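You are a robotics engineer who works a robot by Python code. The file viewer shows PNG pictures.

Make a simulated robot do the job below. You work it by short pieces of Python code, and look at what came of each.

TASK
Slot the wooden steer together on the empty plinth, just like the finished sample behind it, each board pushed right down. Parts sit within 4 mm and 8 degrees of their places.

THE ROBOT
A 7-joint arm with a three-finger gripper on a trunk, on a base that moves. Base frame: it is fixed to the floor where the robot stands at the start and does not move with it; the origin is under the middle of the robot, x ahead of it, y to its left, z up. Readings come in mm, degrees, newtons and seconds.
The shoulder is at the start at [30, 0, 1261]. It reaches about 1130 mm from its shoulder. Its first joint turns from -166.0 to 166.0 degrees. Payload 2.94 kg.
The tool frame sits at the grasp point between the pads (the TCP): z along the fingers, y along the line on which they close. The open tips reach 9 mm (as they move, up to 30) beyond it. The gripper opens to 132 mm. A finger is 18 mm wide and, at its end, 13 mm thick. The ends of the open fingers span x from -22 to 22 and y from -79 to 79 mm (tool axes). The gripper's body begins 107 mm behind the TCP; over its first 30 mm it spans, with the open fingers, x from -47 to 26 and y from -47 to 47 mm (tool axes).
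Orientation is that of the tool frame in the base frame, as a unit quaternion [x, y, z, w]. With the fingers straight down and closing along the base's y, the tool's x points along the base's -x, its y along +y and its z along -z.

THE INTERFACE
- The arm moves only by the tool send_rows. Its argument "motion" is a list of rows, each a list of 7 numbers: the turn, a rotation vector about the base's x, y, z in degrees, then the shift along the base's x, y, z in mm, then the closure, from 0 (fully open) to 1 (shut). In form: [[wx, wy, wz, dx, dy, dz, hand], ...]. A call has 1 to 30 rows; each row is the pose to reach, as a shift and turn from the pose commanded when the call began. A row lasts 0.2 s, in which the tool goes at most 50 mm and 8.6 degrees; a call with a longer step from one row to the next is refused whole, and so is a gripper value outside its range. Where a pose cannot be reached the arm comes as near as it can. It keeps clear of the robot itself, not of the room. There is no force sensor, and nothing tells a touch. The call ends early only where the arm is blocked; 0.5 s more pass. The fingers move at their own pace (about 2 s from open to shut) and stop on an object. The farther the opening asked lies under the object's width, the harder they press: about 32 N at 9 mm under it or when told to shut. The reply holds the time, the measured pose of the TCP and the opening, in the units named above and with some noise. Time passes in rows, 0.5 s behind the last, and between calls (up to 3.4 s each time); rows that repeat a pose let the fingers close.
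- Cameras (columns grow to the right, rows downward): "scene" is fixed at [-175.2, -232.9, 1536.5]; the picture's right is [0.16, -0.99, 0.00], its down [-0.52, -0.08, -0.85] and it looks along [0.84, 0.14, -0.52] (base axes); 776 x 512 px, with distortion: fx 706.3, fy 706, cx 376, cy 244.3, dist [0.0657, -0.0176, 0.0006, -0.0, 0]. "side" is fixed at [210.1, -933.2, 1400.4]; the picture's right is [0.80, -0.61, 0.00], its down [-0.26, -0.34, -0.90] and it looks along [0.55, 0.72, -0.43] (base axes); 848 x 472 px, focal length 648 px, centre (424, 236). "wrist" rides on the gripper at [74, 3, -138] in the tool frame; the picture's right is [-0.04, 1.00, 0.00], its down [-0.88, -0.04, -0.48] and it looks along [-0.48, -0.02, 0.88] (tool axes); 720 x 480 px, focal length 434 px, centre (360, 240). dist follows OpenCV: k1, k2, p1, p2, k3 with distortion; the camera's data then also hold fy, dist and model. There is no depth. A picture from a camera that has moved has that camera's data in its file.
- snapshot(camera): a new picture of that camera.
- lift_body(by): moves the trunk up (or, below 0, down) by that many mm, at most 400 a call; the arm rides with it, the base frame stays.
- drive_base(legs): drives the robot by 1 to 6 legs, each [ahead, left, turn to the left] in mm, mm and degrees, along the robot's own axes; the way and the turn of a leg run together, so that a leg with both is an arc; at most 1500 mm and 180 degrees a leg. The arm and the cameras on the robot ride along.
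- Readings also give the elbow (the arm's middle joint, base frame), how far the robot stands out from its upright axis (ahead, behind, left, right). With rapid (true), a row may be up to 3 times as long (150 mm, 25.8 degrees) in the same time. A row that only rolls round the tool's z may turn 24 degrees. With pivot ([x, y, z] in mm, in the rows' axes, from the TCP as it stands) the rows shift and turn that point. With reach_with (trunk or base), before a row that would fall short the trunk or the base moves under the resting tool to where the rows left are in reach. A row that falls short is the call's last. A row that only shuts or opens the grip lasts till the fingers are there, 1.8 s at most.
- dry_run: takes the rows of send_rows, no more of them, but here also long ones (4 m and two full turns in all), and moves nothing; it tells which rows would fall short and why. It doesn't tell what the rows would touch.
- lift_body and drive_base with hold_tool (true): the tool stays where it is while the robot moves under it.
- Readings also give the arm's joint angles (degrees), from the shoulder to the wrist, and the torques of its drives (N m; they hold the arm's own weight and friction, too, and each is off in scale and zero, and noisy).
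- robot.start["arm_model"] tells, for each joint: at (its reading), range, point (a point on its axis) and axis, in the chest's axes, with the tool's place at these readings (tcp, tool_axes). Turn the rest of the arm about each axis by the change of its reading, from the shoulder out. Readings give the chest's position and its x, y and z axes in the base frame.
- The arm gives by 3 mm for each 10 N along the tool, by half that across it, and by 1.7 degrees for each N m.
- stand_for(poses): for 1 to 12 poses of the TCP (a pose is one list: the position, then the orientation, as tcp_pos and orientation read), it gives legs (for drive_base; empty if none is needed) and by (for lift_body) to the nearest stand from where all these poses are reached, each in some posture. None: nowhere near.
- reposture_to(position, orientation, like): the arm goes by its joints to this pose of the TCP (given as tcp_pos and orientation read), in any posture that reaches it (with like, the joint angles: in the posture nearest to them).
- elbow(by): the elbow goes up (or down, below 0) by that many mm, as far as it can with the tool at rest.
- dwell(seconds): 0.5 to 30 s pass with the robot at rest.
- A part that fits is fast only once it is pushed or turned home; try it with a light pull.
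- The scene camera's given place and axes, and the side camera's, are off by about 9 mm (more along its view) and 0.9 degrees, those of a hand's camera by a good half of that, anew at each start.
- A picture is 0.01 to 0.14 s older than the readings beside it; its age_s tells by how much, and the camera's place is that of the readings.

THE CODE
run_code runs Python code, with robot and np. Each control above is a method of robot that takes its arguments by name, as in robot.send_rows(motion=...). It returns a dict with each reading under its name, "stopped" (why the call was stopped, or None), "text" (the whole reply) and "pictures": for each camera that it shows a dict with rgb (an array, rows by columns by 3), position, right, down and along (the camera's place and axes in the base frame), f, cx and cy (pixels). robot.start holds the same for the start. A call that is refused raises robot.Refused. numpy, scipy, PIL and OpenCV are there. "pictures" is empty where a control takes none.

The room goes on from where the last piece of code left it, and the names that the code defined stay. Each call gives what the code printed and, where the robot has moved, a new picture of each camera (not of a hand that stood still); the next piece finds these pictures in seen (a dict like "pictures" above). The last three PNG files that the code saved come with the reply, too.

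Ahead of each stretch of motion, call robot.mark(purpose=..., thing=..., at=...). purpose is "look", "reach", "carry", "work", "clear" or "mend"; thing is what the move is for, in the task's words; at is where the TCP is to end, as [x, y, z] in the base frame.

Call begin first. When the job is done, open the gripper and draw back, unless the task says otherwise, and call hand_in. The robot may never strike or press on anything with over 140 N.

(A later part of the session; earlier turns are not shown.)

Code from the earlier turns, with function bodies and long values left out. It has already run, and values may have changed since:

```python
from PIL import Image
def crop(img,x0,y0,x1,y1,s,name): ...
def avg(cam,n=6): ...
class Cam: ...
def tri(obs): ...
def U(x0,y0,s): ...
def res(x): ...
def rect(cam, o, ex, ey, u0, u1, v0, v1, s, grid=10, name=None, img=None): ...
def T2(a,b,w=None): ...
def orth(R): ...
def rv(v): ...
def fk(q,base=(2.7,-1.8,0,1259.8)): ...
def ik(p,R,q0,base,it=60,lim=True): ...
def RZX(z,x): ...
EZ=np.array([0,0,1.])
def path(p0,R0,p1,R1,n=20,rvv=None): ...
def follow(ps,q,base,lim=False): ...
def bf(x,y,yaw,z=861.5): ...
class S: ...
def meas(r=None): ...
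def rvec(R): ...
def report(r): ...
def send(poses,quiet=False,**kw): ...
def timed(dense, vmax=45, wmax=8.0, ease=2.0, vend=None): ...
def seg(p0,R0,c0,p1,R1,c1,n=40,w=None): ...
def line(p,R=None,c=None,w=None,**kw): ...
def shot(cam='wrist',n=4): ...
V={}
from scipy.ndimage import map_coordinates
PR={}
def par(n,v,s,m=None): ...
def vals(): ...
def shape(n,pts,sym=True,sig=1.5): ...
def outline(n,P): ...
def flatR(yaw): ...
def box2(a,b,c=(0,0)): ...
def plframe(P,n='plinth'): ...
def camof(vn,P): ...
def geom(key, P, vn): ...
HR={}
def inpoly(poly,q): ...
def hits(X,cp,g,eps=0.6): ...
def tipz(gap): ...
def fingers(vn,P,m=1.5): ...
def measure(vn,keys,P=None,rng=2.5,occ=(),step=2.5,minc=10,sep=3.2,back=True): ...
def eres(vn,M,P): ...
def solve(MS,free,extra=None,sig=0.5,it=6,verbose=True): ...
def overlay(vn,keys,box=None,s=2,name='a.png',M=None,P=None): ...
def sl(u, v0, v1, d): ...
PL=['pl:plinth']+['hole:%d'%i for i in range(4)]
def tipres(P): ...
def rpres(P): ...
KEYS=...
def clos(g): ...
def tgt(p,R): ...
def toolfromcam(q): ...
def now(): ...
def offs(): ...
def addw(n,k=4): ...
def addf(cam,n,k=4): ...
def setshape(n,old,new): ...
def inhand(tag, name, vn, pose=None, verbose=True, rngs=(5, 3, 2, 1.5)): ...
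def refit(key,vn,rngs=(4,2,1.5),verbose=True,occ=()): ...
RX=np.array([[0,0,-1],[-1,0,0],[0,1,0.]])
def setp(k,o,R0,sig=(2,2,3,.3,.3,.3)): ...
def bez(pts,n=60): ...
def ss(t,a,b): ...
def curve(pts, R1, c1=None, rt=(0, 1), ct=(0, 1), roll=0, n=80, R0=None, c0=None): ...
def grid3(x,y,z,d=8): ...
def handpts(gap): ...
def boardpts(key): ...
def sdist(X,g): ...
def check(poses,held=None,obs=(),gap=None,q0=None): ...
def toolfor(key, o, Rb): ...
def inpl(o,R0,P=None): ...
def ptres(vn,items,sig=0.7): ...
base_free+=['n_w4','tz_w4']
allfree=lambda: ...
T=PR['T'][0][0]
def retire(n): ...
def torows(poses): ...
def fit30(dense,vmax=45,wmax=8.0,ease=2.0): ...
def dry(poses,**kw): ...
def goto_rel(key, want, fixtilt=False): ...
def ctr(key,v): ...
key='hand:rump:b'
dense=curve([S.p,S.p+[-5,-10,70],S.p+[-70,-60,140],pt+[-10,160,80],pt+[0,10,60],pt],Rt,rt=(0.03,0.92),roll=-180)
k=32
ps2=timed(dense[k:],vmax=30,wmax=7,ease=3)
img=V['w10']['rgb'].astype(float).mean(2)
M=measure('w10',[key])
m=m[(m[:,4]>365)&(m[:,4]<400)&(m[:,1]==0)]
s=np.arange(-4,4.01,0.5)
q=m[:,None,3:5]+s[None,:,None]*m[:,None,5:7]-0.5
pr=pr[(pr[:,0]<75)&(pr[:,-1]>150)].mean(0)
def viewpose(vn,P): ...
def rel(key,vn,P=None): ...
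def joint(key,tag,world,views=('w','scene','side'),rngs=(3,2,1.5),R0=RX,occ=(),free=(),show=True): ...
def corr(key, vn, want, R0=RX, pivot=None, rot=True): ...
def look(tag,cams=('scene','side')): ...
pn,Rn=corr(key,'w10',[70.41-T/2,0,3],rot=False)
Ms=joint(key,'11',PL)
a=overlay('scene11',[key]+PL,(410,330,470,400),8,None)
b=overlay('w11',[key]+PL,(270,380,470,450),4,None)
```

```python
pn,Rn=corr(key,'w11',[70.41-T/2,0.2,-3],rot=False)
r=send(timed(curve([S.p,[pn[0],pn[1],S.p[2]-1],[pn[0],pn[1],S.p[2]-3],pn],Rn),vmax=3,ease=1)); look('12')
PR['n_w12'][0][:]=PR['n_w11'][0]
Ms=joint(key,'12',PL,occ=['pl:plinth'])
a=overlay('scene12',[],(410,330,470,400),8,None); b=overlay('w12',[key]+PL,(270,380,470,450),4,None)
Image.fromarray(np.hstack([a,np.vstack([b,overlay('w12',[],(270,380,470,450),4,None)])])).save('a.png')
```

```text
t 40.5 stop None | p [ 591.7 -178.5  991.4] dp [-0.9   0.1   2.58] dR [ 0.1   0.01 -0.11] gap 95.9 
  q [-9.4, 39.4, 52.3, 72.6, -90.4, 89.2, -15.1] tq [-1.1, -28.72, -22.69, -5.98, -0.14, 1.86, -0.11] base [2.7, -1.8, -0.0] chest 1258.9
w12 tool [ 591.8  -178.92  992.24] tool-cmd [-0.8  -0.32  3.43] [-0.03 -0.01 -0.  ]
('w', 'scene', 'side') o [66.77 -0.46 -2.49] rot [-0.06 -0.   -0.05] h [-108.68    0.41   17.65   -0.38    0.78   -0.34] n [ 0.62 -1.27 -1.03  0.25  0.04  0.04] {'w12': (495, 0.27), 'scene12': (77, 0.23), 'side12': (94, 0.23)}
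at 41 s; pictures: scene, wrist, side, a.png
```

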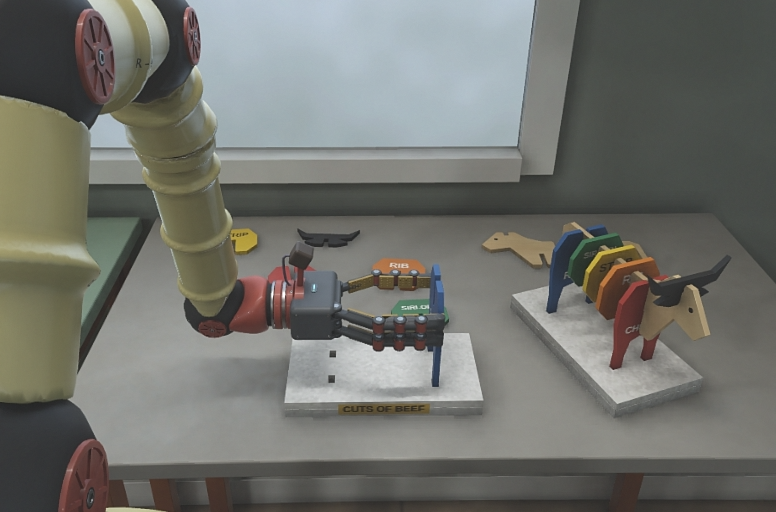

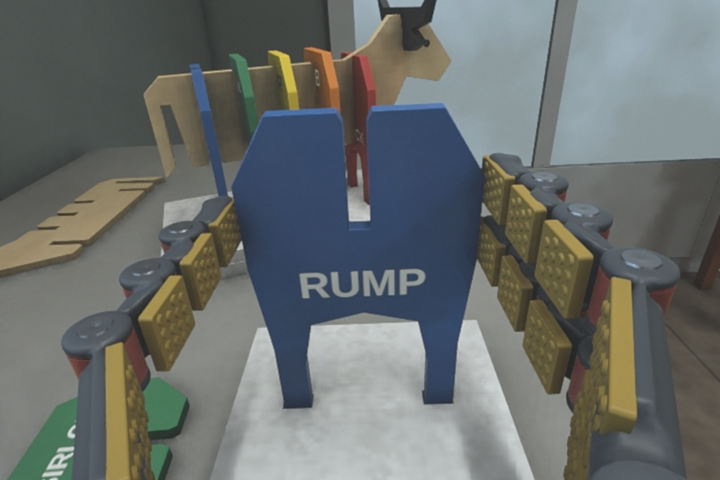

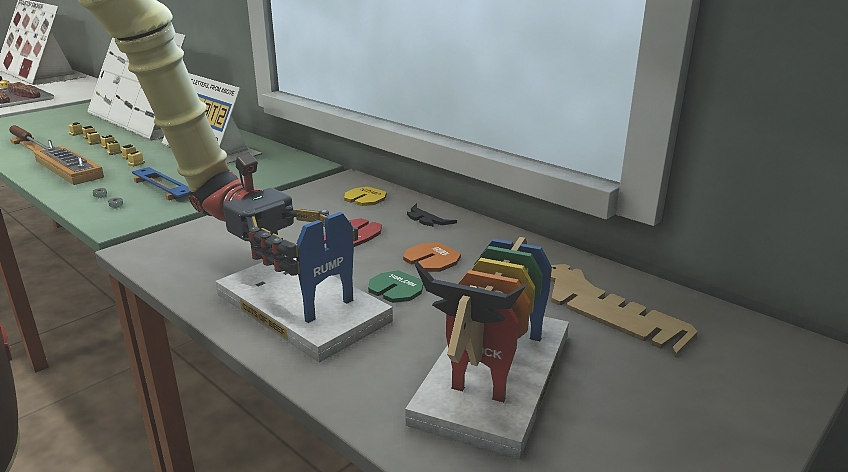

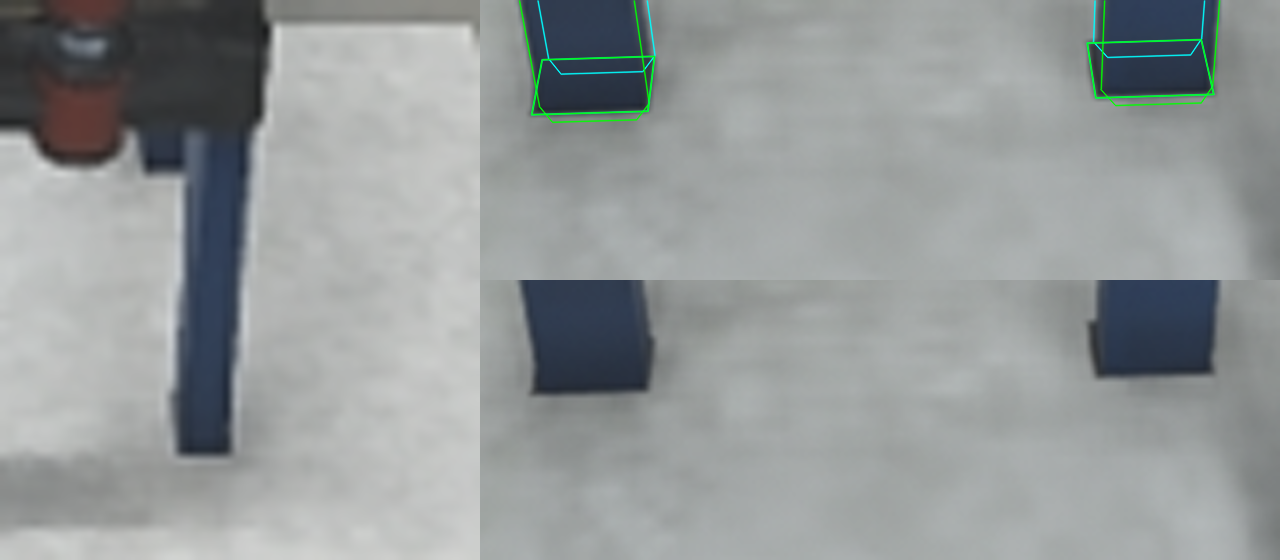

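```python
def force(r=None,ref=None):
    r=r or S.last; b=r['robot x, y, heading']; p,R,pts,axs=fk(r['joint angles'],(b[0],b[1],b[2],r['chest position'][2]))
    J=np.cross(axs,p-pts)/1000; d=np.array(r['joint torques'])-np.array(ref['joint torques'])
    w=1/np.array([.6,.8,.8,.5,.15,.15,1e3]); return -np.linalg.lstsq(J*w[:,None],d*w,rcond=None)[0]
ref=S.last
robot.mark(purpose='work',thing='rump board',at=[float(x) for x in S.p-EZ*9])
r=send(line(S.p-EZ*12,vmax=3,ease=1)); print('force on tool',force(ref=ref)); look('13')
PR['n_w13'][0][:]=PR['n_w12'][0]
Ms=joint(key,'13',PL,occ=['pl:plinth'])
```

```text
t 42.1 stop None | p [ 592.7 -178.3  982.9] dp [0.1  0.3  6.08] dR [-0.42  0.02 -0.4 ] gap 95.9 
  q [-9.4, 40.5, 53.6, 70.0, -90.5, 89.6, -15.4] tq [-0.55, -24.57, -18.44, -4.45, 0.41, -0.27, -0.05] base [2.7, -1.8, -0.0] chest 1258.6
force on tool [-0.11  1.01  8.38]
w13 tool [ 592.13 -178.87  982.18] tool-cmd [-0.47 -0.26  5.37] [-0.35 -0.01 -0.08]
('w', 'scene', 'side') o [ 67.16   0.28 -11.39] rot [-0.09 -0.21  0.01] h [-108.45    0.6    17.34   -0.32    0.62   -0.47] n [ 1.02 -1.2  -0.2   0.21 -0.11  0.11] {'w13': (518, 0.25), 'scene13': (67, 0.26), 'side13': (92, 0.24)}
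at 42 s; pictures: scene, wrist, side
```

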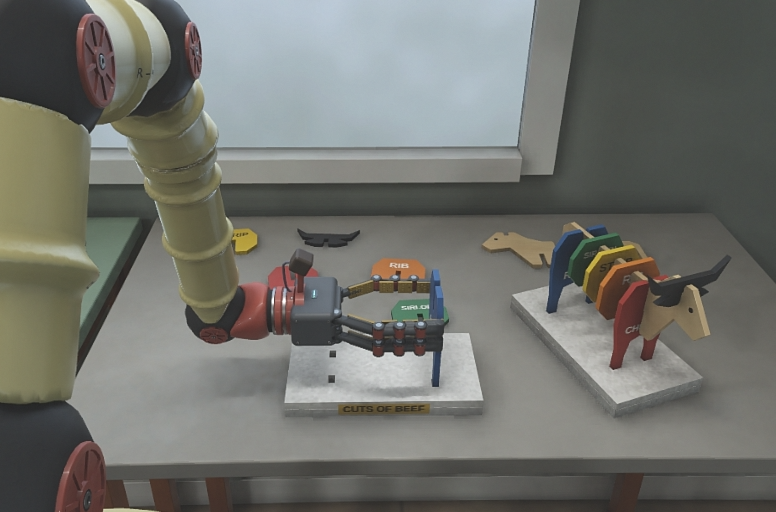

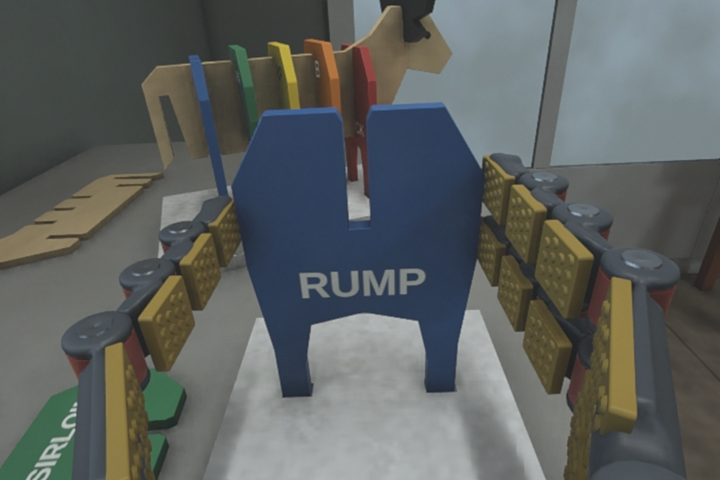

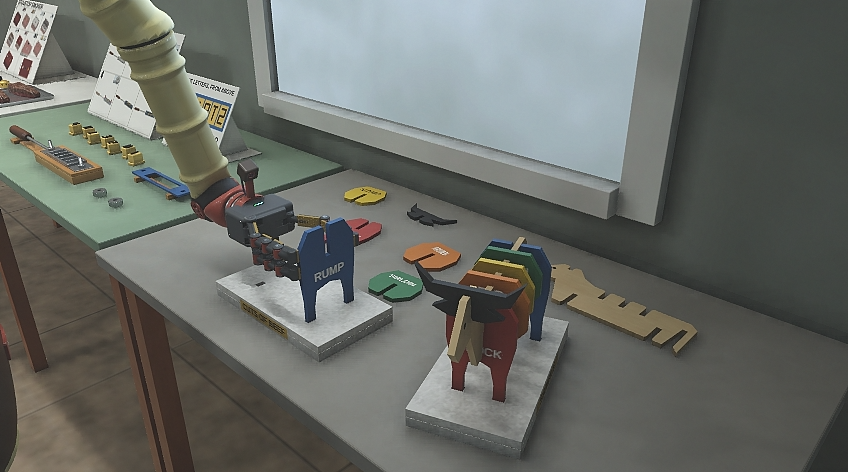

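```python
r=send(line(S.p-EZ*3.5,vmax=2,ease=1)); print('force on tool',force(ref=ref)); look('14')
PR['n_w14'][0][:]=PR['n_w13'][0]; Ms=joint(key,'14',PL,occ=['pl:plinth'])
r=send(line(S.p+EZ*9.5,vmax=3,ease=1)); print('force on tool',force(ref=ref)); look('15')
PR['n_w15'][0][:]=PR['n_w13'][0]; Ms=joint(key,'15',PL,occ=['pl:plinth'])
```

```text
t 43.0 stop None | p [ 593.1 -179.5  978.9] dp [ 0.5  -0.9   5.58] dR [-0.31  0.14 -0.17] gap 95.9 
  q [-9.3, 41.0, 53.5, 69.7, -90.6, 89.5, -15.4] tq [-0.95, -25.22, -18.85, -4.37, 0.31, -0.27, -0.03] base [2.7, -1.8, -0.0] chest 1258.5
force on tool [-0.33  0.36  8.17]
w14 tool [ 592.52 -179.24  977.98] tool-cmd [-0.08 -0.64  4.67] [-0.41  0.11 -0.06]
('w', 'scene', 'side') o [ 66.68   0.29 -12.6 ] rot [-0.02  0.26 -0.08] h [-105.92    0.16   16.85   -0.51   -0.07   -0.26] n [ 0.37 -0.45  0.18  0.04 -0.15  0.19] {'w14': (309, 0.17), 'scene14': (73, 0.21), 'side14': (102, 0.25)}
t 44.4 stop None | p [ 592.5 -179.   984.2] dp [-0.1  -0.4   1.38] dR [ 0.28 -0.04 -0.06] gap 95.9 
  q [-9.3, 39.5, 53.7, 70.8, -90.5, 89.1, -15.4] tq [-0.59, -29.08, -23.2, -6.06, -0.28, 1.85, -0.18] base [2.7, -1.8, -0.0] chest 1257.6
force on tool [-0.72  1.15 -0.14]
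w15 tool [ 592.06 -178.27  985.01] tool-cmd [-0.54  0.34  2.19] [0.15 0.01 0.03]
('w', 'scene', 'side') o [66.4   0.07 -5.53] rot [ 0.06  0.66 -0.  ] h [-105.9     0.26   17.2    -0.5     0.1    -0.33] n [ 0.51 -1.92  0.37  0.07 -0.09  0.15] {'w15': (326, 0.17), 'scene15': (75, 0.26), 'side15': (103, 0.21)}
at 44 s; pictures: scene, wrist, side
```

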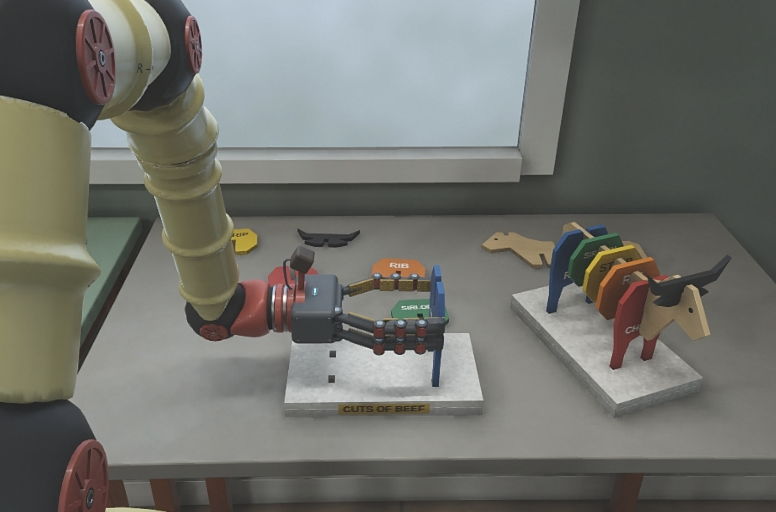

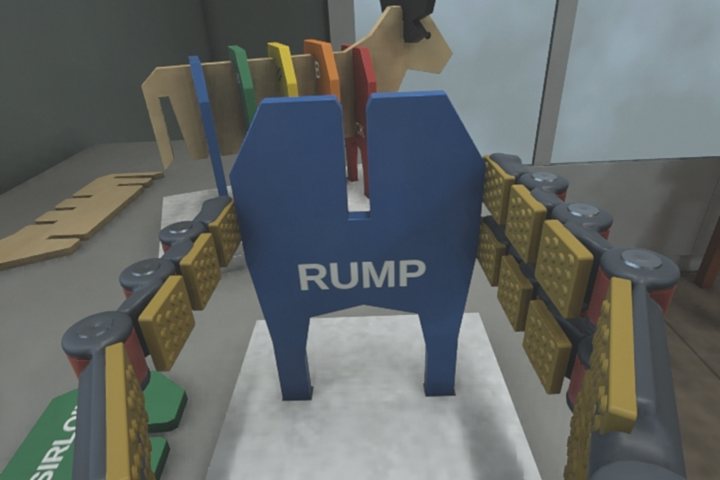

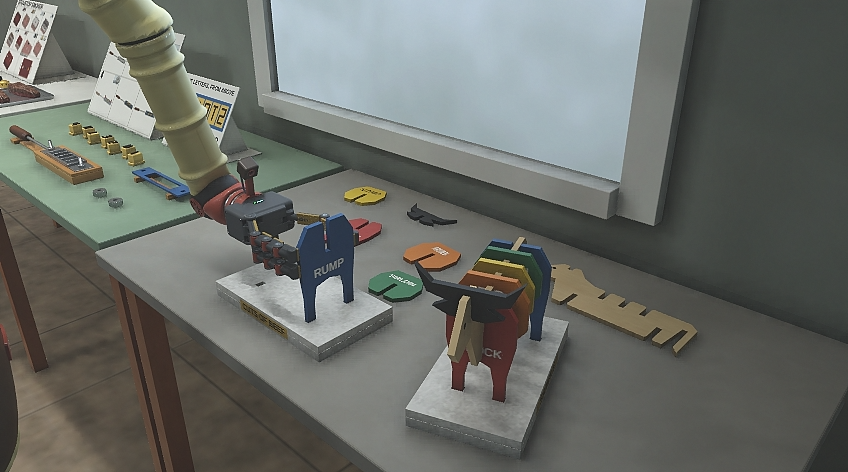

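```python
for t in ['14','15']:
    PR['h_rump:b'][0][:]=[-104.3,0.4,17.3,-.4,.6,-.35]; PR['h_rump:b'][1][:]=PR['h_rump:b'][0]
    Ms=joint(key,t,PL,occ=['pl:plinth'],rngs=(5,3,2,1.5))
o,Rr=rel(key,'w15'); d=o[2]+11.7; print('to go',d)
p1=S.p-EZ*(d+1.5)
r=send(line(p1,vmax=3,ease=1)+[(p1,S.R,clos(87.5))]); print('force on tool',force(ref=ref))
r=send(line(S.p-EZ*6,vmax=2,ease=1)); print('force on tool',force(ref=ref)); look('16')
PR['n_w16'][0][:]=PR['n_w13'][0]; Ms=joint(key,'16',PL,occ=['pl:plinth'],rngs=(5,3,2,1.5))
```

```text
('w', 'scene', 'side') o [ 67.3    0.26 -11.34] rot [-0.08 -0.1   0.03] h [-104.14    0.25   17.     -0.37    0.63   -0.3 ] n [ 0.69 -1.48 -0.25  0.37 -0.06  0.15] {'w14': (534, 0.26), 'scene14': (70, 0.28), 'side14': (92, 0.23)}
('w', 'scene', 'side') o [66.99  0.1  -4.35] rot [0.03 0.3  0.08] h [-104.17    0.32   17.18   -0.39    0.57   -0.35] n [ 0.76 -2.67 -0.15  0.17 -0.06  0.13] {'w15': (552, 0.24), 'scene15': (73, 0.37), 'side15': (96, 0.22)}
to go 7.3455920287339715
t 46.2 stop None | p [ 592.2 -177.7  976.8] dp [-0.4   0.9   2.83] dR [-0.15  0.21 -0.11] gap 95.9 
  q [-9.4, 41.0, 53.5, 69.8, -90.5, 89.4, -15.4] tq [-0.54, -27.0, -21.15, -5.36, -0.14, 0.53, -0.15] base [2.7, -1.8, -0.0] chest 1257.8
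force on tool [-1.47  1.47  4.79]
t 47.1 stop None | p [ 592.4 -177.9  976.4] dp [-0.2   0.7   8.43] dR [-0.76 -0.01 -0.29] gap 95.9 
  q [-9.3, 41.9, 53.2, 69.1, -90.7, 89.9, -15.6] tq [-0.63, -19.95, -16.15, -4.53, 0.08, -2.84, 0.02] base [2.7, -1.8, -0.0] chest 1258.4
force on tool [-3.99  2.09 17.53]
w16 tool [ 593.81 -179.28  978.72] tool-cmd [ 1.2  -0.67 10.75] [-0.79 -0.   -0.17]
('w', 'scene', 'side') o [ 67.03   0.51 -11.31] rot [-0.07 -0.06 -0.12] h [-103.9     0.23   16.37   -0.41    0.27   -0.29] n [-0.39 -1.21 -1.29  0.44 -0.01  0.15] {'w16': (467, 0.3), 'scene16': (71, 0.3), 'side16': (92, 0.26)}
at 47 s; pictures: scene, wrist, side
```

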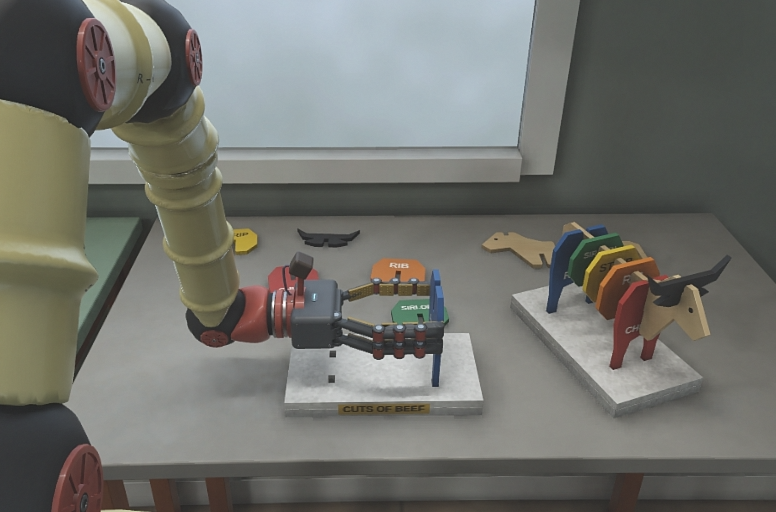

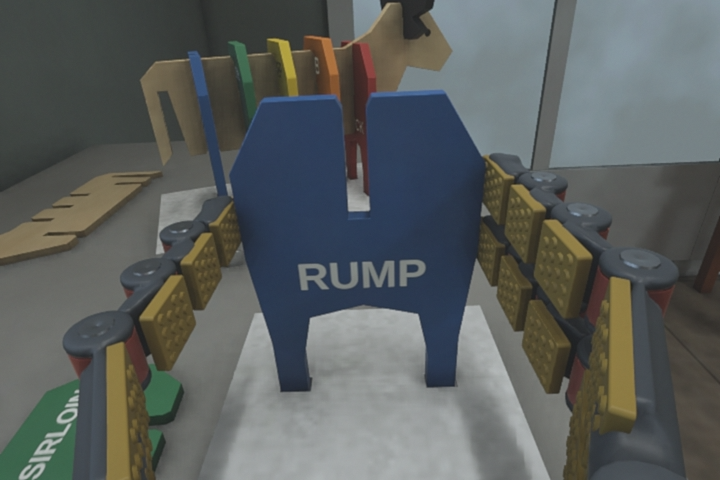

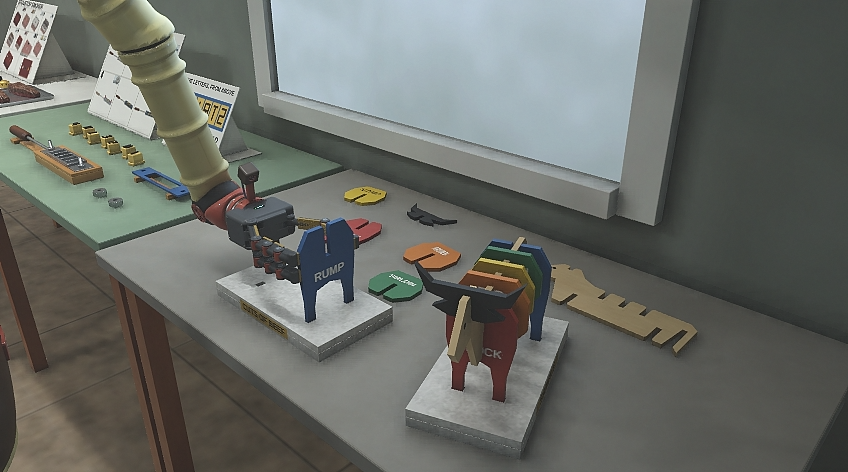

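```python
r=send(line(S.p+EZ*9.5,vmax=3,ease=1)); print('force on tool',force(ref=ref)); look('17')
PR['n_w17'][0][:]=PR['n_w15'][0]; Ms=joint(key,'17',PL,occ=['pl:plinth'],rngs=(5,3,2,1.5))
```

```text
t 48.5 stop None | p [ 593.2 -178.9  978.9] dp [ 0.6  -0.3   1.43] dR [-0.43  0.13 -0.28] gap 95.9 
  q [-9.4, 40.8, 53.5, 70.0, -90.5, 89.7, -15.2] tq [-1.99, -29.41, -22.51, -5.51, -0.12, 1.93, -0.11] base [2.8, -1.8, -0.0] chest 1257.7
force on tool [ 0.61 -1.8  -0.29]
w17 tool [ 592.84 -179.73  979.5 ] tool-cmd [ 0.24 -1.12  2.03] [-0.47  0.13 -0.08]
('w', 'scene', 'side') o [ 66.87  -0.08 -10.09] rot [-0.16  0.65 -0.09] h [-103.82    0.26   15.87   -0.4    -0.05   -0.33] n [ 0.3  -1.84 -0.83  0.48 -0.02  0.09] {'w17': (472, 0.29), 'scene17': (73, 0.32), 'side17': (91, 0.3)}
at 48 s; pictures: scene, wrist, side
```

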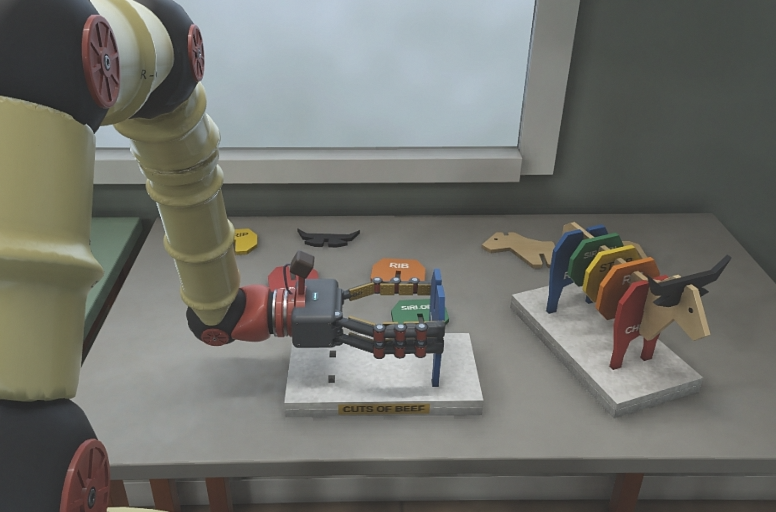

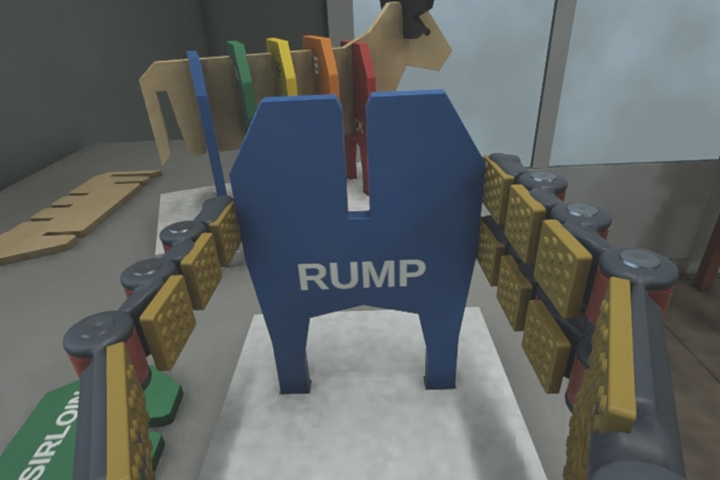

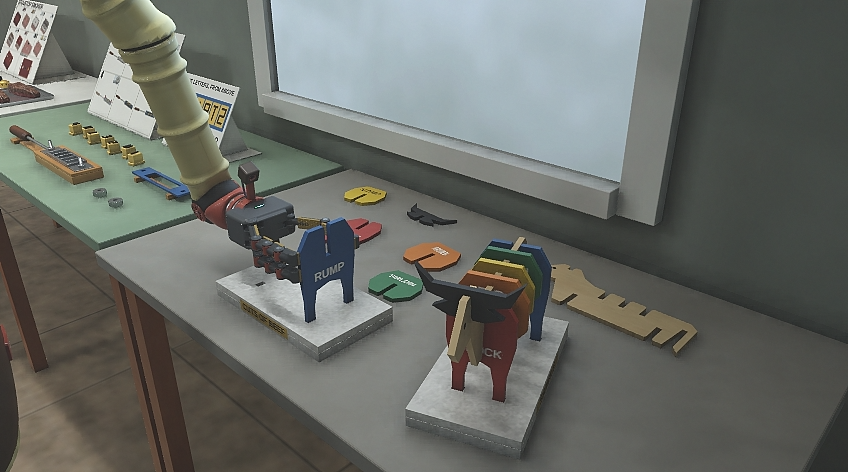

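```python
po,Rp=plframe(vals())
p1=S.p-EZ*2.8-Rp[:,0]*0.5
robot.mark(purpose='clear',thing='rump board',at=[float(x) for x in p1-Rp[:,0]*40])
r=send(line(p1,vmax=2,ease=1)+[(p1,S.R,clos(110))]); look('18')
def placed(n,tag,init,R0=RX,others=(),views=('w','scene','side'),rngs=(4,2,1.5),world=None):
    k=n+':m'
    if init is not None: setp(k,init,R0,(3,3,3,3,3,3))
    w='w'+tag; fr=['a_'+k]; world=list(PL if world is None else world)
    if 'w' in views: PR['n_'+w][2][:]=[1.5,1.5,1.5,.2,.2,.2]; fr.append('n_'+w)
    for g in rngs:
        Ms={v+tag:measure(v+tag,['set:'+k]+(world if v=='w' else []),rng=g if v=='w' else min(g,2.5),occ=list(others)+([] if v=='w' else world)) for v in views}
        sd=solve(Ms,fr,verbose=False)
    print(n,PR['a_'+k][0],'sd',sd['a_'+k],{vn:(len(eres(vn,M,vals())),round(float(np.median(np.abs(eres(vn,M,vals())))),2)) for vn,M in Ms.items() if M})
    return Ms
PR['n_w18'][0][:]=PR['n_w15'][0]
Ms=placed('rump','18',[66.8,0,-11.4])
o,eu,ev=bf(*PR['p_chuck'][0]); pg=o+ev*105.7; pg[2]=PR['zt'][0][0]+62; Rg=RZX([0,0,-1],ev); S.off=np.array([0,0.3,2.3]); pgc=pg-S.off
a=-Rp[:,0]
ps,rap=fit30(curve([S.p,S.p+a*110+EZ*10,S.p+a*170+EZ*110,pgc+[-20,0,140],pgc],Rg,clos(100),rt=(0.1,0.92),ct=(0.3,0.9),roll=180))
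check(ps,None,['set:rump:m','flat:rib','flat:sirloin']); print(rap); dry(ps)
```

```text
t 50.1 stop None | p [ 592.1 -176.3  976.1] dp [-0.42  1.81  1.43] dR [ 0.12 -0.22 -0.11] gap 109.9 
  q [-9.5, 40.9, 53.6, 70.0, -90.5, 89.2, -14.7] tq [-0.32, -29.29, -22.41, -5.21, -0.22, 1.63, -0.22] base [2.7, -1.8, -0.0] chest 1258.9
w18 tool [ 592.91 -177.72  975.95] tool-cmd [0.39 0.39 1.28] [ 0.06 -0.27  0.15]
rump [ 66.88  -0.15 -11.51  -0.06  -0.32   0.04] sd [0.12 0.06 0.1  0.06 0.07 0.08] {'w18': (546, 0.25), 'scene18': (91, 0.19), 'side18': (117, 0.27)}
30 rows; close: {('hand', 'set:rump:m'): (14.0, 0)}
 q end [ -3.95  48.53  46.37  24.02   0.08  61.25 164.25] 
 margin [144.87  69.47  41.87  22.02  74.93  24.41   7.75] err 0.01 max step [4.39 7.23 3.08 3.77 5.14 2.05 7.2 ]
True
every row is in reach
at 51 s; pictures: scene, wrist, side
```

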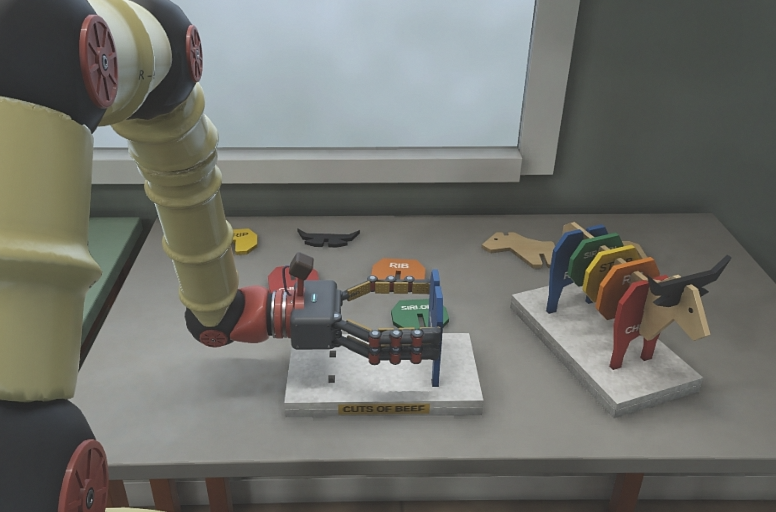

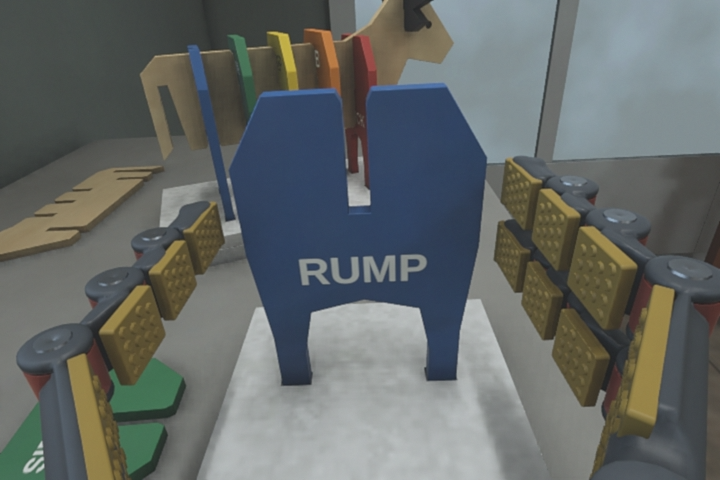

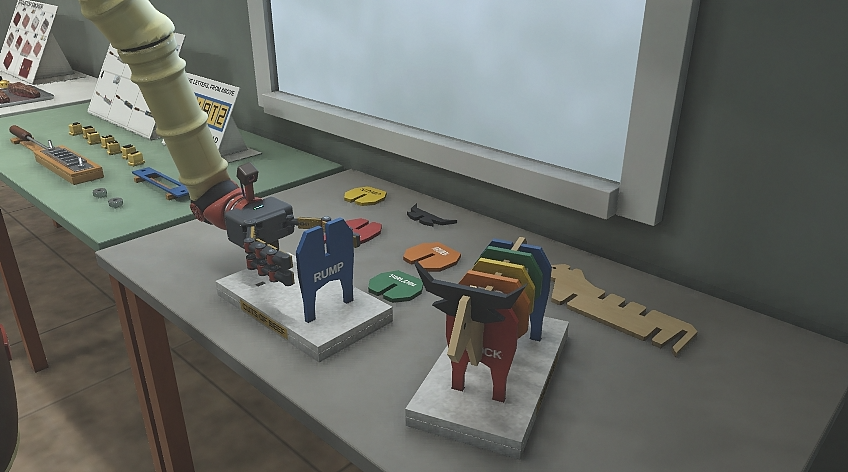

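```python
robot.mark(purpose='reach',thing='chuck board',at=[float(pg[0]),float(pg[1]),885.])
r=send(ps,rapid=rap); look('19')
M=refit('flat:chuck','w19',(8,5,3,2,1.5))
Ms=placed('rump','19',None,views=('scene','side'))
overlay('w19',['flat:chuck'],(200,40,520,400),3,'a.png',M);
```

```text
t 57.7 stop None | p [796.7  52.2 918.9] dp [-0.44 -1.2   0.27] dR [-0.25  0.07  0.04] gap 100.1 
  q [-3.9, 46.0, 45.8, 28.5, -0.2, 59.5, 164.3] tq [-0.78, -37.97, -31.32, -12.75, 0.25, -0.12, -0.08] base [2.7, -1.8, -0.0] chest 1257.7
w19 tool [797.88  52.21 919.04] tool-cmd [ 0.74 -1.19  0.41] [-0.04  0.1   0.17]
flat:chuck w19 [697.42  19.67  19.64] sd [0.04 0.05 0.03] n 318 res 0.23
rump [ 66.16  -0.38 -11.83  -0.18   0.03   0.19] sd [0.15 0.26 0.23 0.15 0.08 0.1 ] {'scene19': (133, 0.16), 'side19': (110, 0.13)}
at 58 s; pictures: scene, wrist, side, a.png
```

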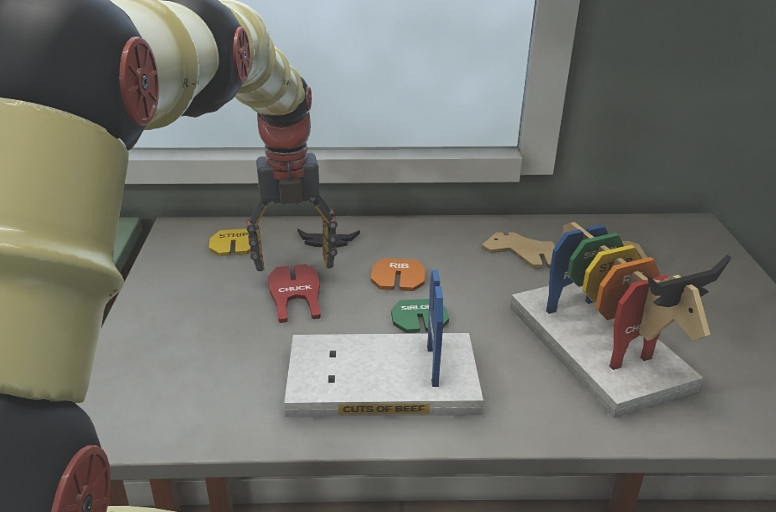

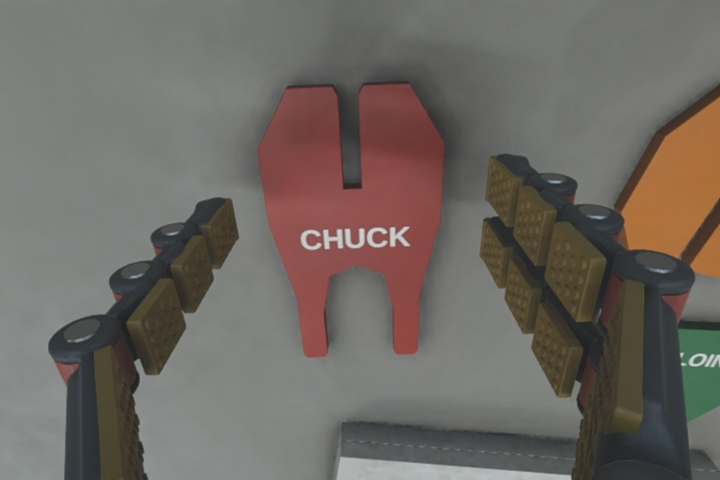

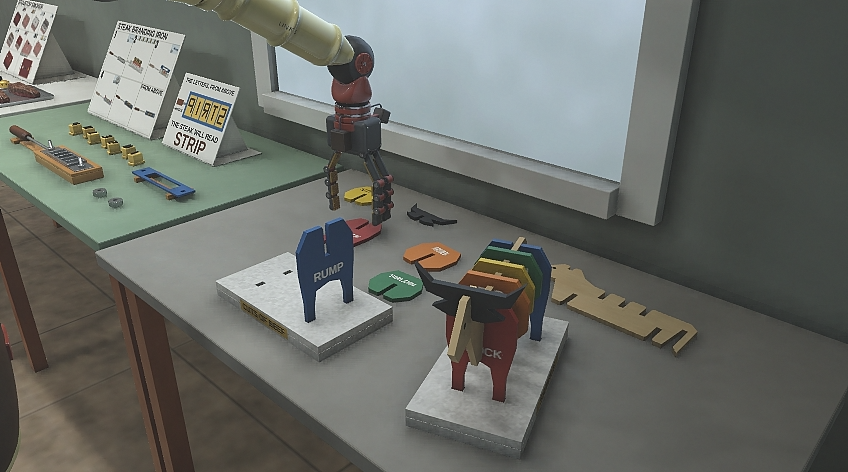

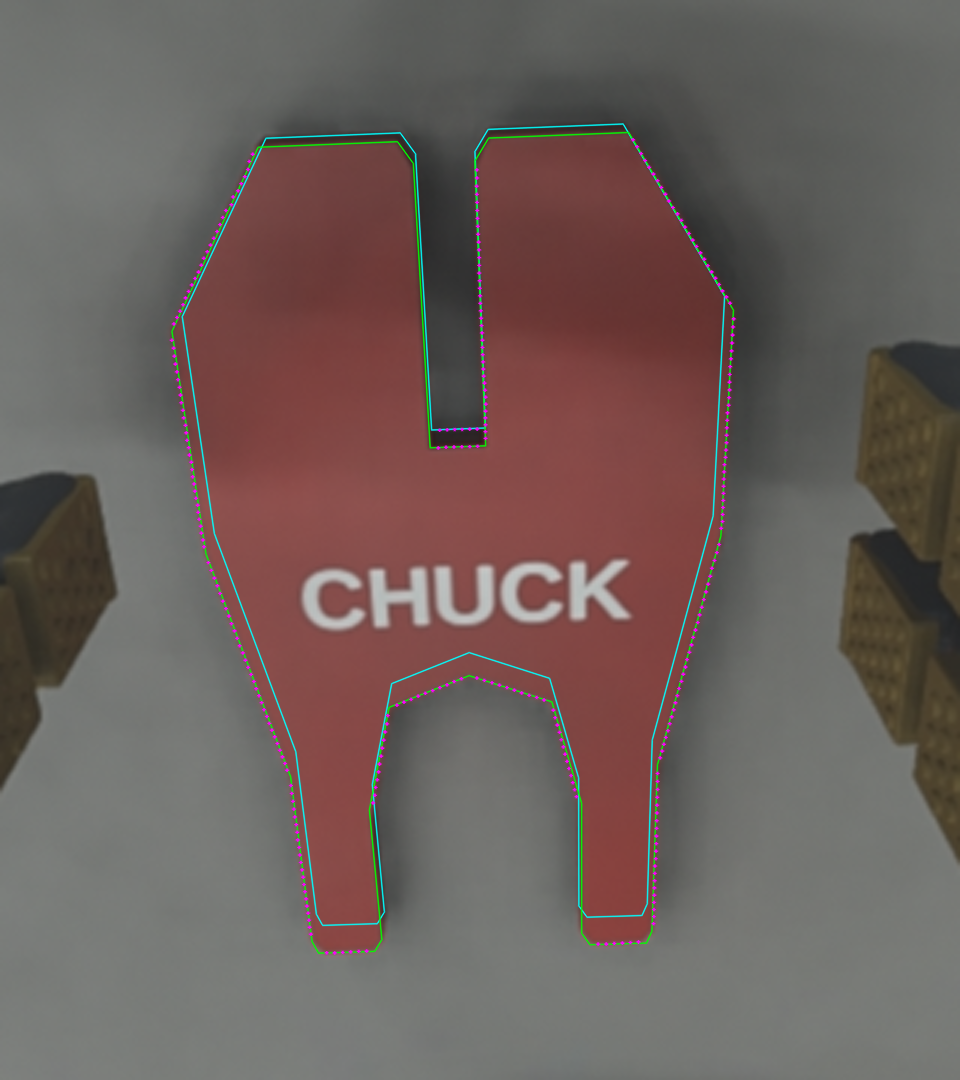

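```python
PR['n_w19'][2][:]=[.8,.8,.8,.15,.15,.15]
KEYS['w19']=['flat:chuck','flat:rib','flat:sirloin','pl:plinth']; base_free+=['n_w19']
base_free.remove('p_rump')
for vn in KEYS: KEYS[vn]=[k for k in KEYS[vn] if k!='flat:rump']
# old rump sightings as their own object
par('p_rump0',[631.61,252.52,4.09],20); 
_ol=outline
def outline(n,P): return _ol(n.rstrip('0'),P)
for vn in ['scene1','side1','w1','w2']: KEYS[vn].append('flat:rump0')
base_free+=['p_rump0']
# rump in the hand over the holes
HR['rump:c']=HR['rump:b']; par('h_rump:c',[-108.63,.42,17.28,-.41,.63,-.37],[5,5,5,3,3,3])
KEYS['w10']=['hand:rump:c']+PL+['flat:spine']; KEYS['scene10']=['hand:rump:c']; KEYS['side10']=['hand:rump:c']; base_free+=['n_w10','h_rump:c']
PR['n_w10'][2][:]=[1,1,1,.15,.15,.15]
for g in [3,2,1.5]:
    MS={vn:measure(vn,k,rng=g if vn in('w19','w10') else 1.5) for vn,k in KEYS.items()}
    sd=solve(MS,allfree(),[tipres],verbose=g==1.5)
for f in base_free: print(f,PR[f][0],end='; ')
print(); print(PR['s_chuck'][0],PR['s_rump'][0])
T=PR['T'][0][0]
def grasp_plan(name,tag,vn,centre,W,press=0.8):
    key='hand:%s:%s'%(name,tag); P=vals(); p,R=viewpose(vn,P); _,o,Rb,_=geom('flat:'+name,P,vn)
    inhand(tag,name,vn,rngs=(2,1.5)); h=PR['h_'+key[5:]][0]
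    c_w=(o+Rb@[centre[0],centre[1],0]-p)@R; c=h[:3]+rv(h[3:])@HR[key[5:]]@[centre[0],centre[1],0]; print('centre in tool',c,'(by the table plane',c_w,')')
    ztop=tipz(W)+0.55-T
    return key,S.p+S.R@[c[0],c[1],0]-EZ*(c[2]-ztop+press),S.R@rv([0,0,h[5]]),ztop
W=2*PR['s_chuck'][0][9]; key,pg,Rg,ztop=grasp_plan('chuck','a','w19',(0,105.7),W); print(W,pg,ztop)
```

```text
{'scene1': (1330, 0.12), 'side1': (1316, 0.1), 'w0': (598, 0.26), 'w1': (395, 0.18), 'w2': (526, 0.16), 'w4': (1304, 0.12), 'w19': (506, 0.11), 'w10': (887, 0.16), 'scene10': (83, 0.22), 'side10': (112, 0.2)}
d_scene [  1.16 -14.37   2.32   0.06   0.62   0.04]; d_side [ 7.32 -0.41  0.72 -0.02 -0.39 -0.35]; d_wrist [-0.66 -0.04 -1.01  0.3   0.21 -0.07]; n_w0 [-1.5   0.84  0.06  0.23 -0.07  0.  ]; n_w1 [ 0.53  1.16  1.1  -0.27 -0.13  0.09]; zt [858.76]; hp [25.99]; T [7.85]; pdim [130.91  70.52]; hdim [70.45 26.17 36.33  4.48  7.54]; plinth [ 584.27 -130.05    9.92]; sample [ 708.88 -437.15  120.44]; tz_w0 [8.58]; tz_w1 [17.34]; tipin [0.2  0.93]; p_chuck [697.71  18.69  19.65]; p_rib [ 851.88 -119.28    3.16]; p_sirloin [ 735.75 -167.85   13.84]; p_strip [907.01 196.72  15.87]; p_horns [938.61  27.26   5.98]; p_spine [ 925.81 -441.75    9.69]; n_w2 [-0.08 -0.4  -0.03  0.02  0.    0.03]; tz_w2 [20.23]; n_w4 [ 0.67  0.11 -1.8   0.03 -0.11  0.2 ]; tz_w4 [25.78]; n_w19 [ 0.31 -0.95  0.68 -0.01 -0.11 -0.09]; p_rump0 [631.8  252.5    4.13]; n_w10 [-0.52 -1.7  -0.51  0.09 -0.05  0.09]; h_rump:c [-108.72    0.48   17.48   -0.41    0.55   -0.42]; 
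[  0.     4.55   6.4   14.16  19.24  21.    26.22  32.    33.19  42.3    0.     3.    32.96  42.14  56.18  62.25  87.35 104.37 124.73 147.5  150.65] [  0.     4.59   5.79  24.41  29.46  31.    32.03  42.    43.24  48.25   0.     3.    32.25  42.25  56.36  62.41  87.37 104.39 124.75 147.89 150.8 ]
hand:chuck:a w19 [-105.56   -3.36   53.09   -0.18    0.02    0.09] sd [0.04 0.04 0.12 0.15 0.09 0.02] n 319 res 0.07
centre in tool [ 0.14 -3.19 53.05] (by the table plane [ 0.13 -3.16 53.1 ] )
84.59157194259612 [796.21  56.44 883.38] 18.598069319552337
at 58 s; pictures: none, as the robot has not moved
```

```python
def grab(key,pg,Rg,W,ztop,h0,tag,under=4.3,lift=10):
    ps=timed(curve([S.p,[pg[0],pg[1],S.p[2]-8],pg+EZ*8,pg],Rg,clos(W+7),rt=(0,.6),ct=(0,.3)),vmax=12,ease=2)+[(pg,Rg,clos(W-under))]
    r=send(ps)
    if r['stopped'] or abs(r['finger_gap']-W)>3.5: print('CHECK'); return False
    r=send(line(S.p+EZ*lift,vmax=5,ease=1)); addw('w'+tag)
    k='h_'+key[5:]; PR[k][0][:]=PR[k][1][:]=[h0[0],h0[1],ztop,0,0,0]; refit(key,'w'+tag,(8,5,3,2,1.5)); return True
grab(key,pg,Rg,W,ztop,(-105.7,0),'20'); print(ctr(key,106))
pt,Rt=toolfor(key,*inpl([-70.45-T/2,0,12],RX)); S.off=np.array([-0.7,-1.6,1.0]); pt=pt-S.off; print(pt)
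dense=curve([S.p,S.p+[-10,0,80],S.p+[-90,30,150],pt+[0,80,80],pt+[0,5,60],pt],Rt,rt=(0.03,0.9),roll=-180)
ps=timed(dense,vmax=35,wmax=8,ease=3)
qs=check(ps,key,['set:rump:m','flat:rib','flat:sirloin'],W)
```

```text
t 59.9 stop None | p [796.1  55.2 884.5] dp [-0.11 -1.24  1.12] dR [-0.26  0.19 -0.23] gap 83.9 
  q [-4.2, 49.7, 44.9, 27.4, -0.2, 57.7, 165.0] tq [0.3, -35.89, -29.43, -12.26, -0.08, -0.19, -0.02] base [2.7, -1.8, -0.0] chest 1258.2
t 61.1 stop None | p [796.2  55.7 894. ] dp [-0.01 -0.74  0.62] dR [-0.4   0.28 -0.23] gap 83.9 
  q [-4.3, 48.8, 45.0, 28.0, -0.3, 58.2, 165.2] tq [-0.52, -38.14, -31.26, -12.97, 0.32, -0.12, -0.1] base [2.7, -1.8, -0.0] chest 1258.9
w20 tool [796.8   56.33 893.23] tool-cmd [ 0.6  -0.11 -0.15] [-0.3   0.26 -0.25]
hand:chuck:a w20 [-106.93    0.59   19.89   -0.25    0.11   -0.41] sd [0.03 0.04 0.07 0.11 0.07 0.02] n 409 res 0.12
[-0.93 -0.17 19.69]
[ 568.51  -35.83 1002.71]
38 rows; close: {('hand', 'table'): (14.4, 0), ('held', 'table'): (12.5, 0), ('held', 'pl:plinth'): (11.0, 37)}
 q end [-24.93  42.57  47.59  72.11 -75.86  94.27 -16.93] 
 margin [137.37  67.51  47.41  25.    88.14  20.02   7.42] err 0.0 max step [1.01 2.77 0.83 1.87 2.59 2.23 5.81]
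at 61 s; pictures: scene, wrist, side
```

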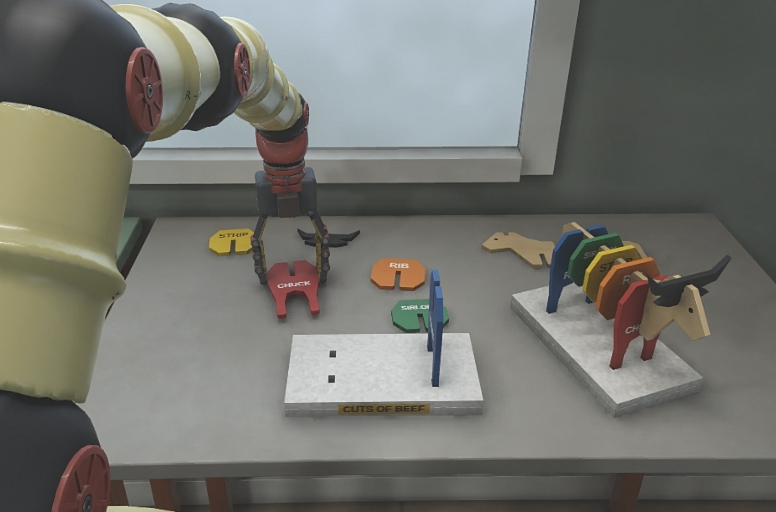

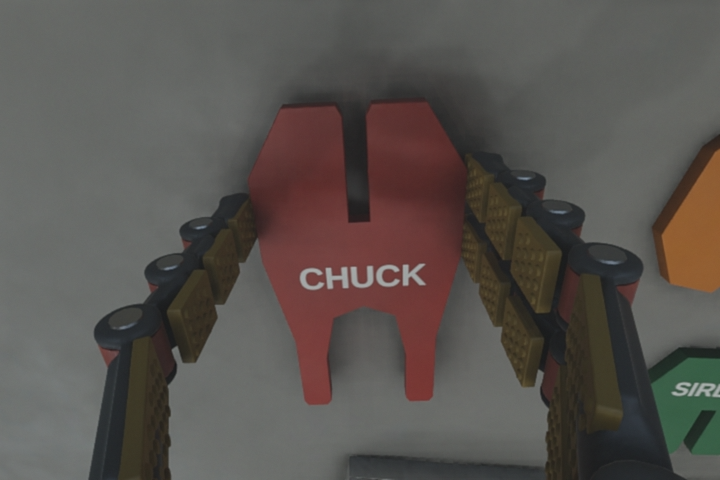

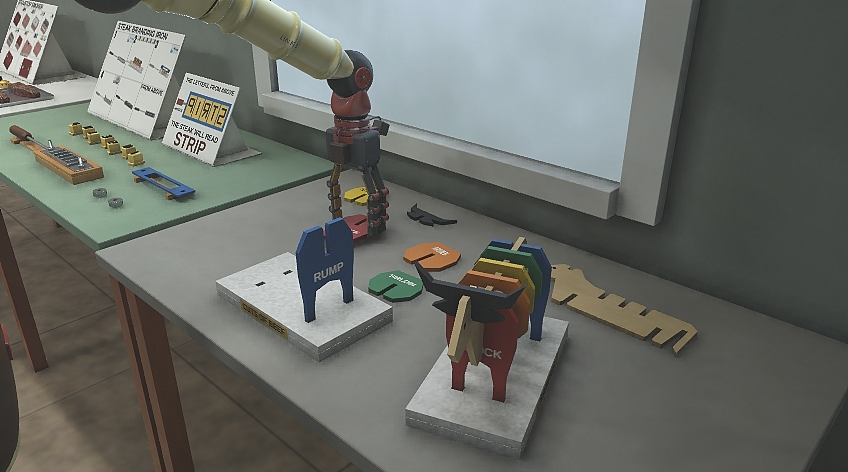

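```python
def carry(dense,key,k=34,vmax=32,wmax=7.8,tol=1.5):
    ps=timed(dense,vmax=vmax,wmax=wmax,ease=3)
    if len(ps)<=30:
        if not dry(ps): return False
        return not send(ps)['stopped']
    ps1=timed(dense[:k+1],vmax=vmax,wmax=wmax,ease=2.5)
    if not dry(ps): return False
    g0=S.last['finger_gap']; r=send(ps1)
    if r['stopped'] or abs(r['finger_gap']-g0)>tol: print('LOST?'); return False
    r=send(timed(dense[k:],vmax=vmax,wmax=wmax,ease=2.5)); return not r['stopped'] and abs(r['finger_gap']-g0)<tol
robot.mark(purpose='carry',thing='chuck board',at=[float(pt[0]),float(pt[1]),float(pt[2]-23)])
if carry(dense,key):
    look('21'); PR['n_w21'][0][:]=[0,-1,0,0,0,0]
    Ms=joint(key,'21',PL+['set:rump:m'],rngs=(5,3,2,1.5)); print('want u',-70.45-T/2)
    overlay('w21',[key]+PL,(180,80,540,480),2,'a.png');
```

```text
every row is in reach
t 65.2 stop None | p [ 681.7   55.3 1030.7] dp [1.03 1.14 1.78] dR [-0.42  0.05 -0.02] gap 83.9 
  q [-17.8, 36.1, 46.0, 41.4, -33.6, 83.6, 84.9] tq [-0.93, -34.35, -32.23, -10.8, -0.66, 0.89, -0.06] base [2.7, -1.8, -0.0] chest 1258.1
t 70.2 stop None | p [ 566.5  -37.  1004.2] dp [-2.01 -1.17  1.49] dR [-0.15  0.04  0.04] gap 83.9 
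  q [-24.8, 40.8, 48.7, 73.1, -75.9, 94.3, -16.3] tq [-0.35, -29.63, -22.5, -5.29, -0.31, 1.81, -0.09] base [2.7, -1.8, -0.0] chest 1258.6
w21 tool [ 566.84  -38.5  1003.32] tool-cmd [-1.67 -2.66  0.61] [-0.12  0.08  0.02]
('w', 'scene', 'side') o [-73.62  -1.04  11.74] rot [-0.12 -0.48  0.29] h [-107.01    0.61   20.58   -0.29    0.51   -0.43] n [0.02 0.99 0.19 0.02 0.01 0.31] {'w21': (568, 0.23), 'scene21': (106, 0.32), 'side21': (66, 0.23)}
want u -74.3765633387165
at 70 s; pictures: scene, wrist, side, a.png
```

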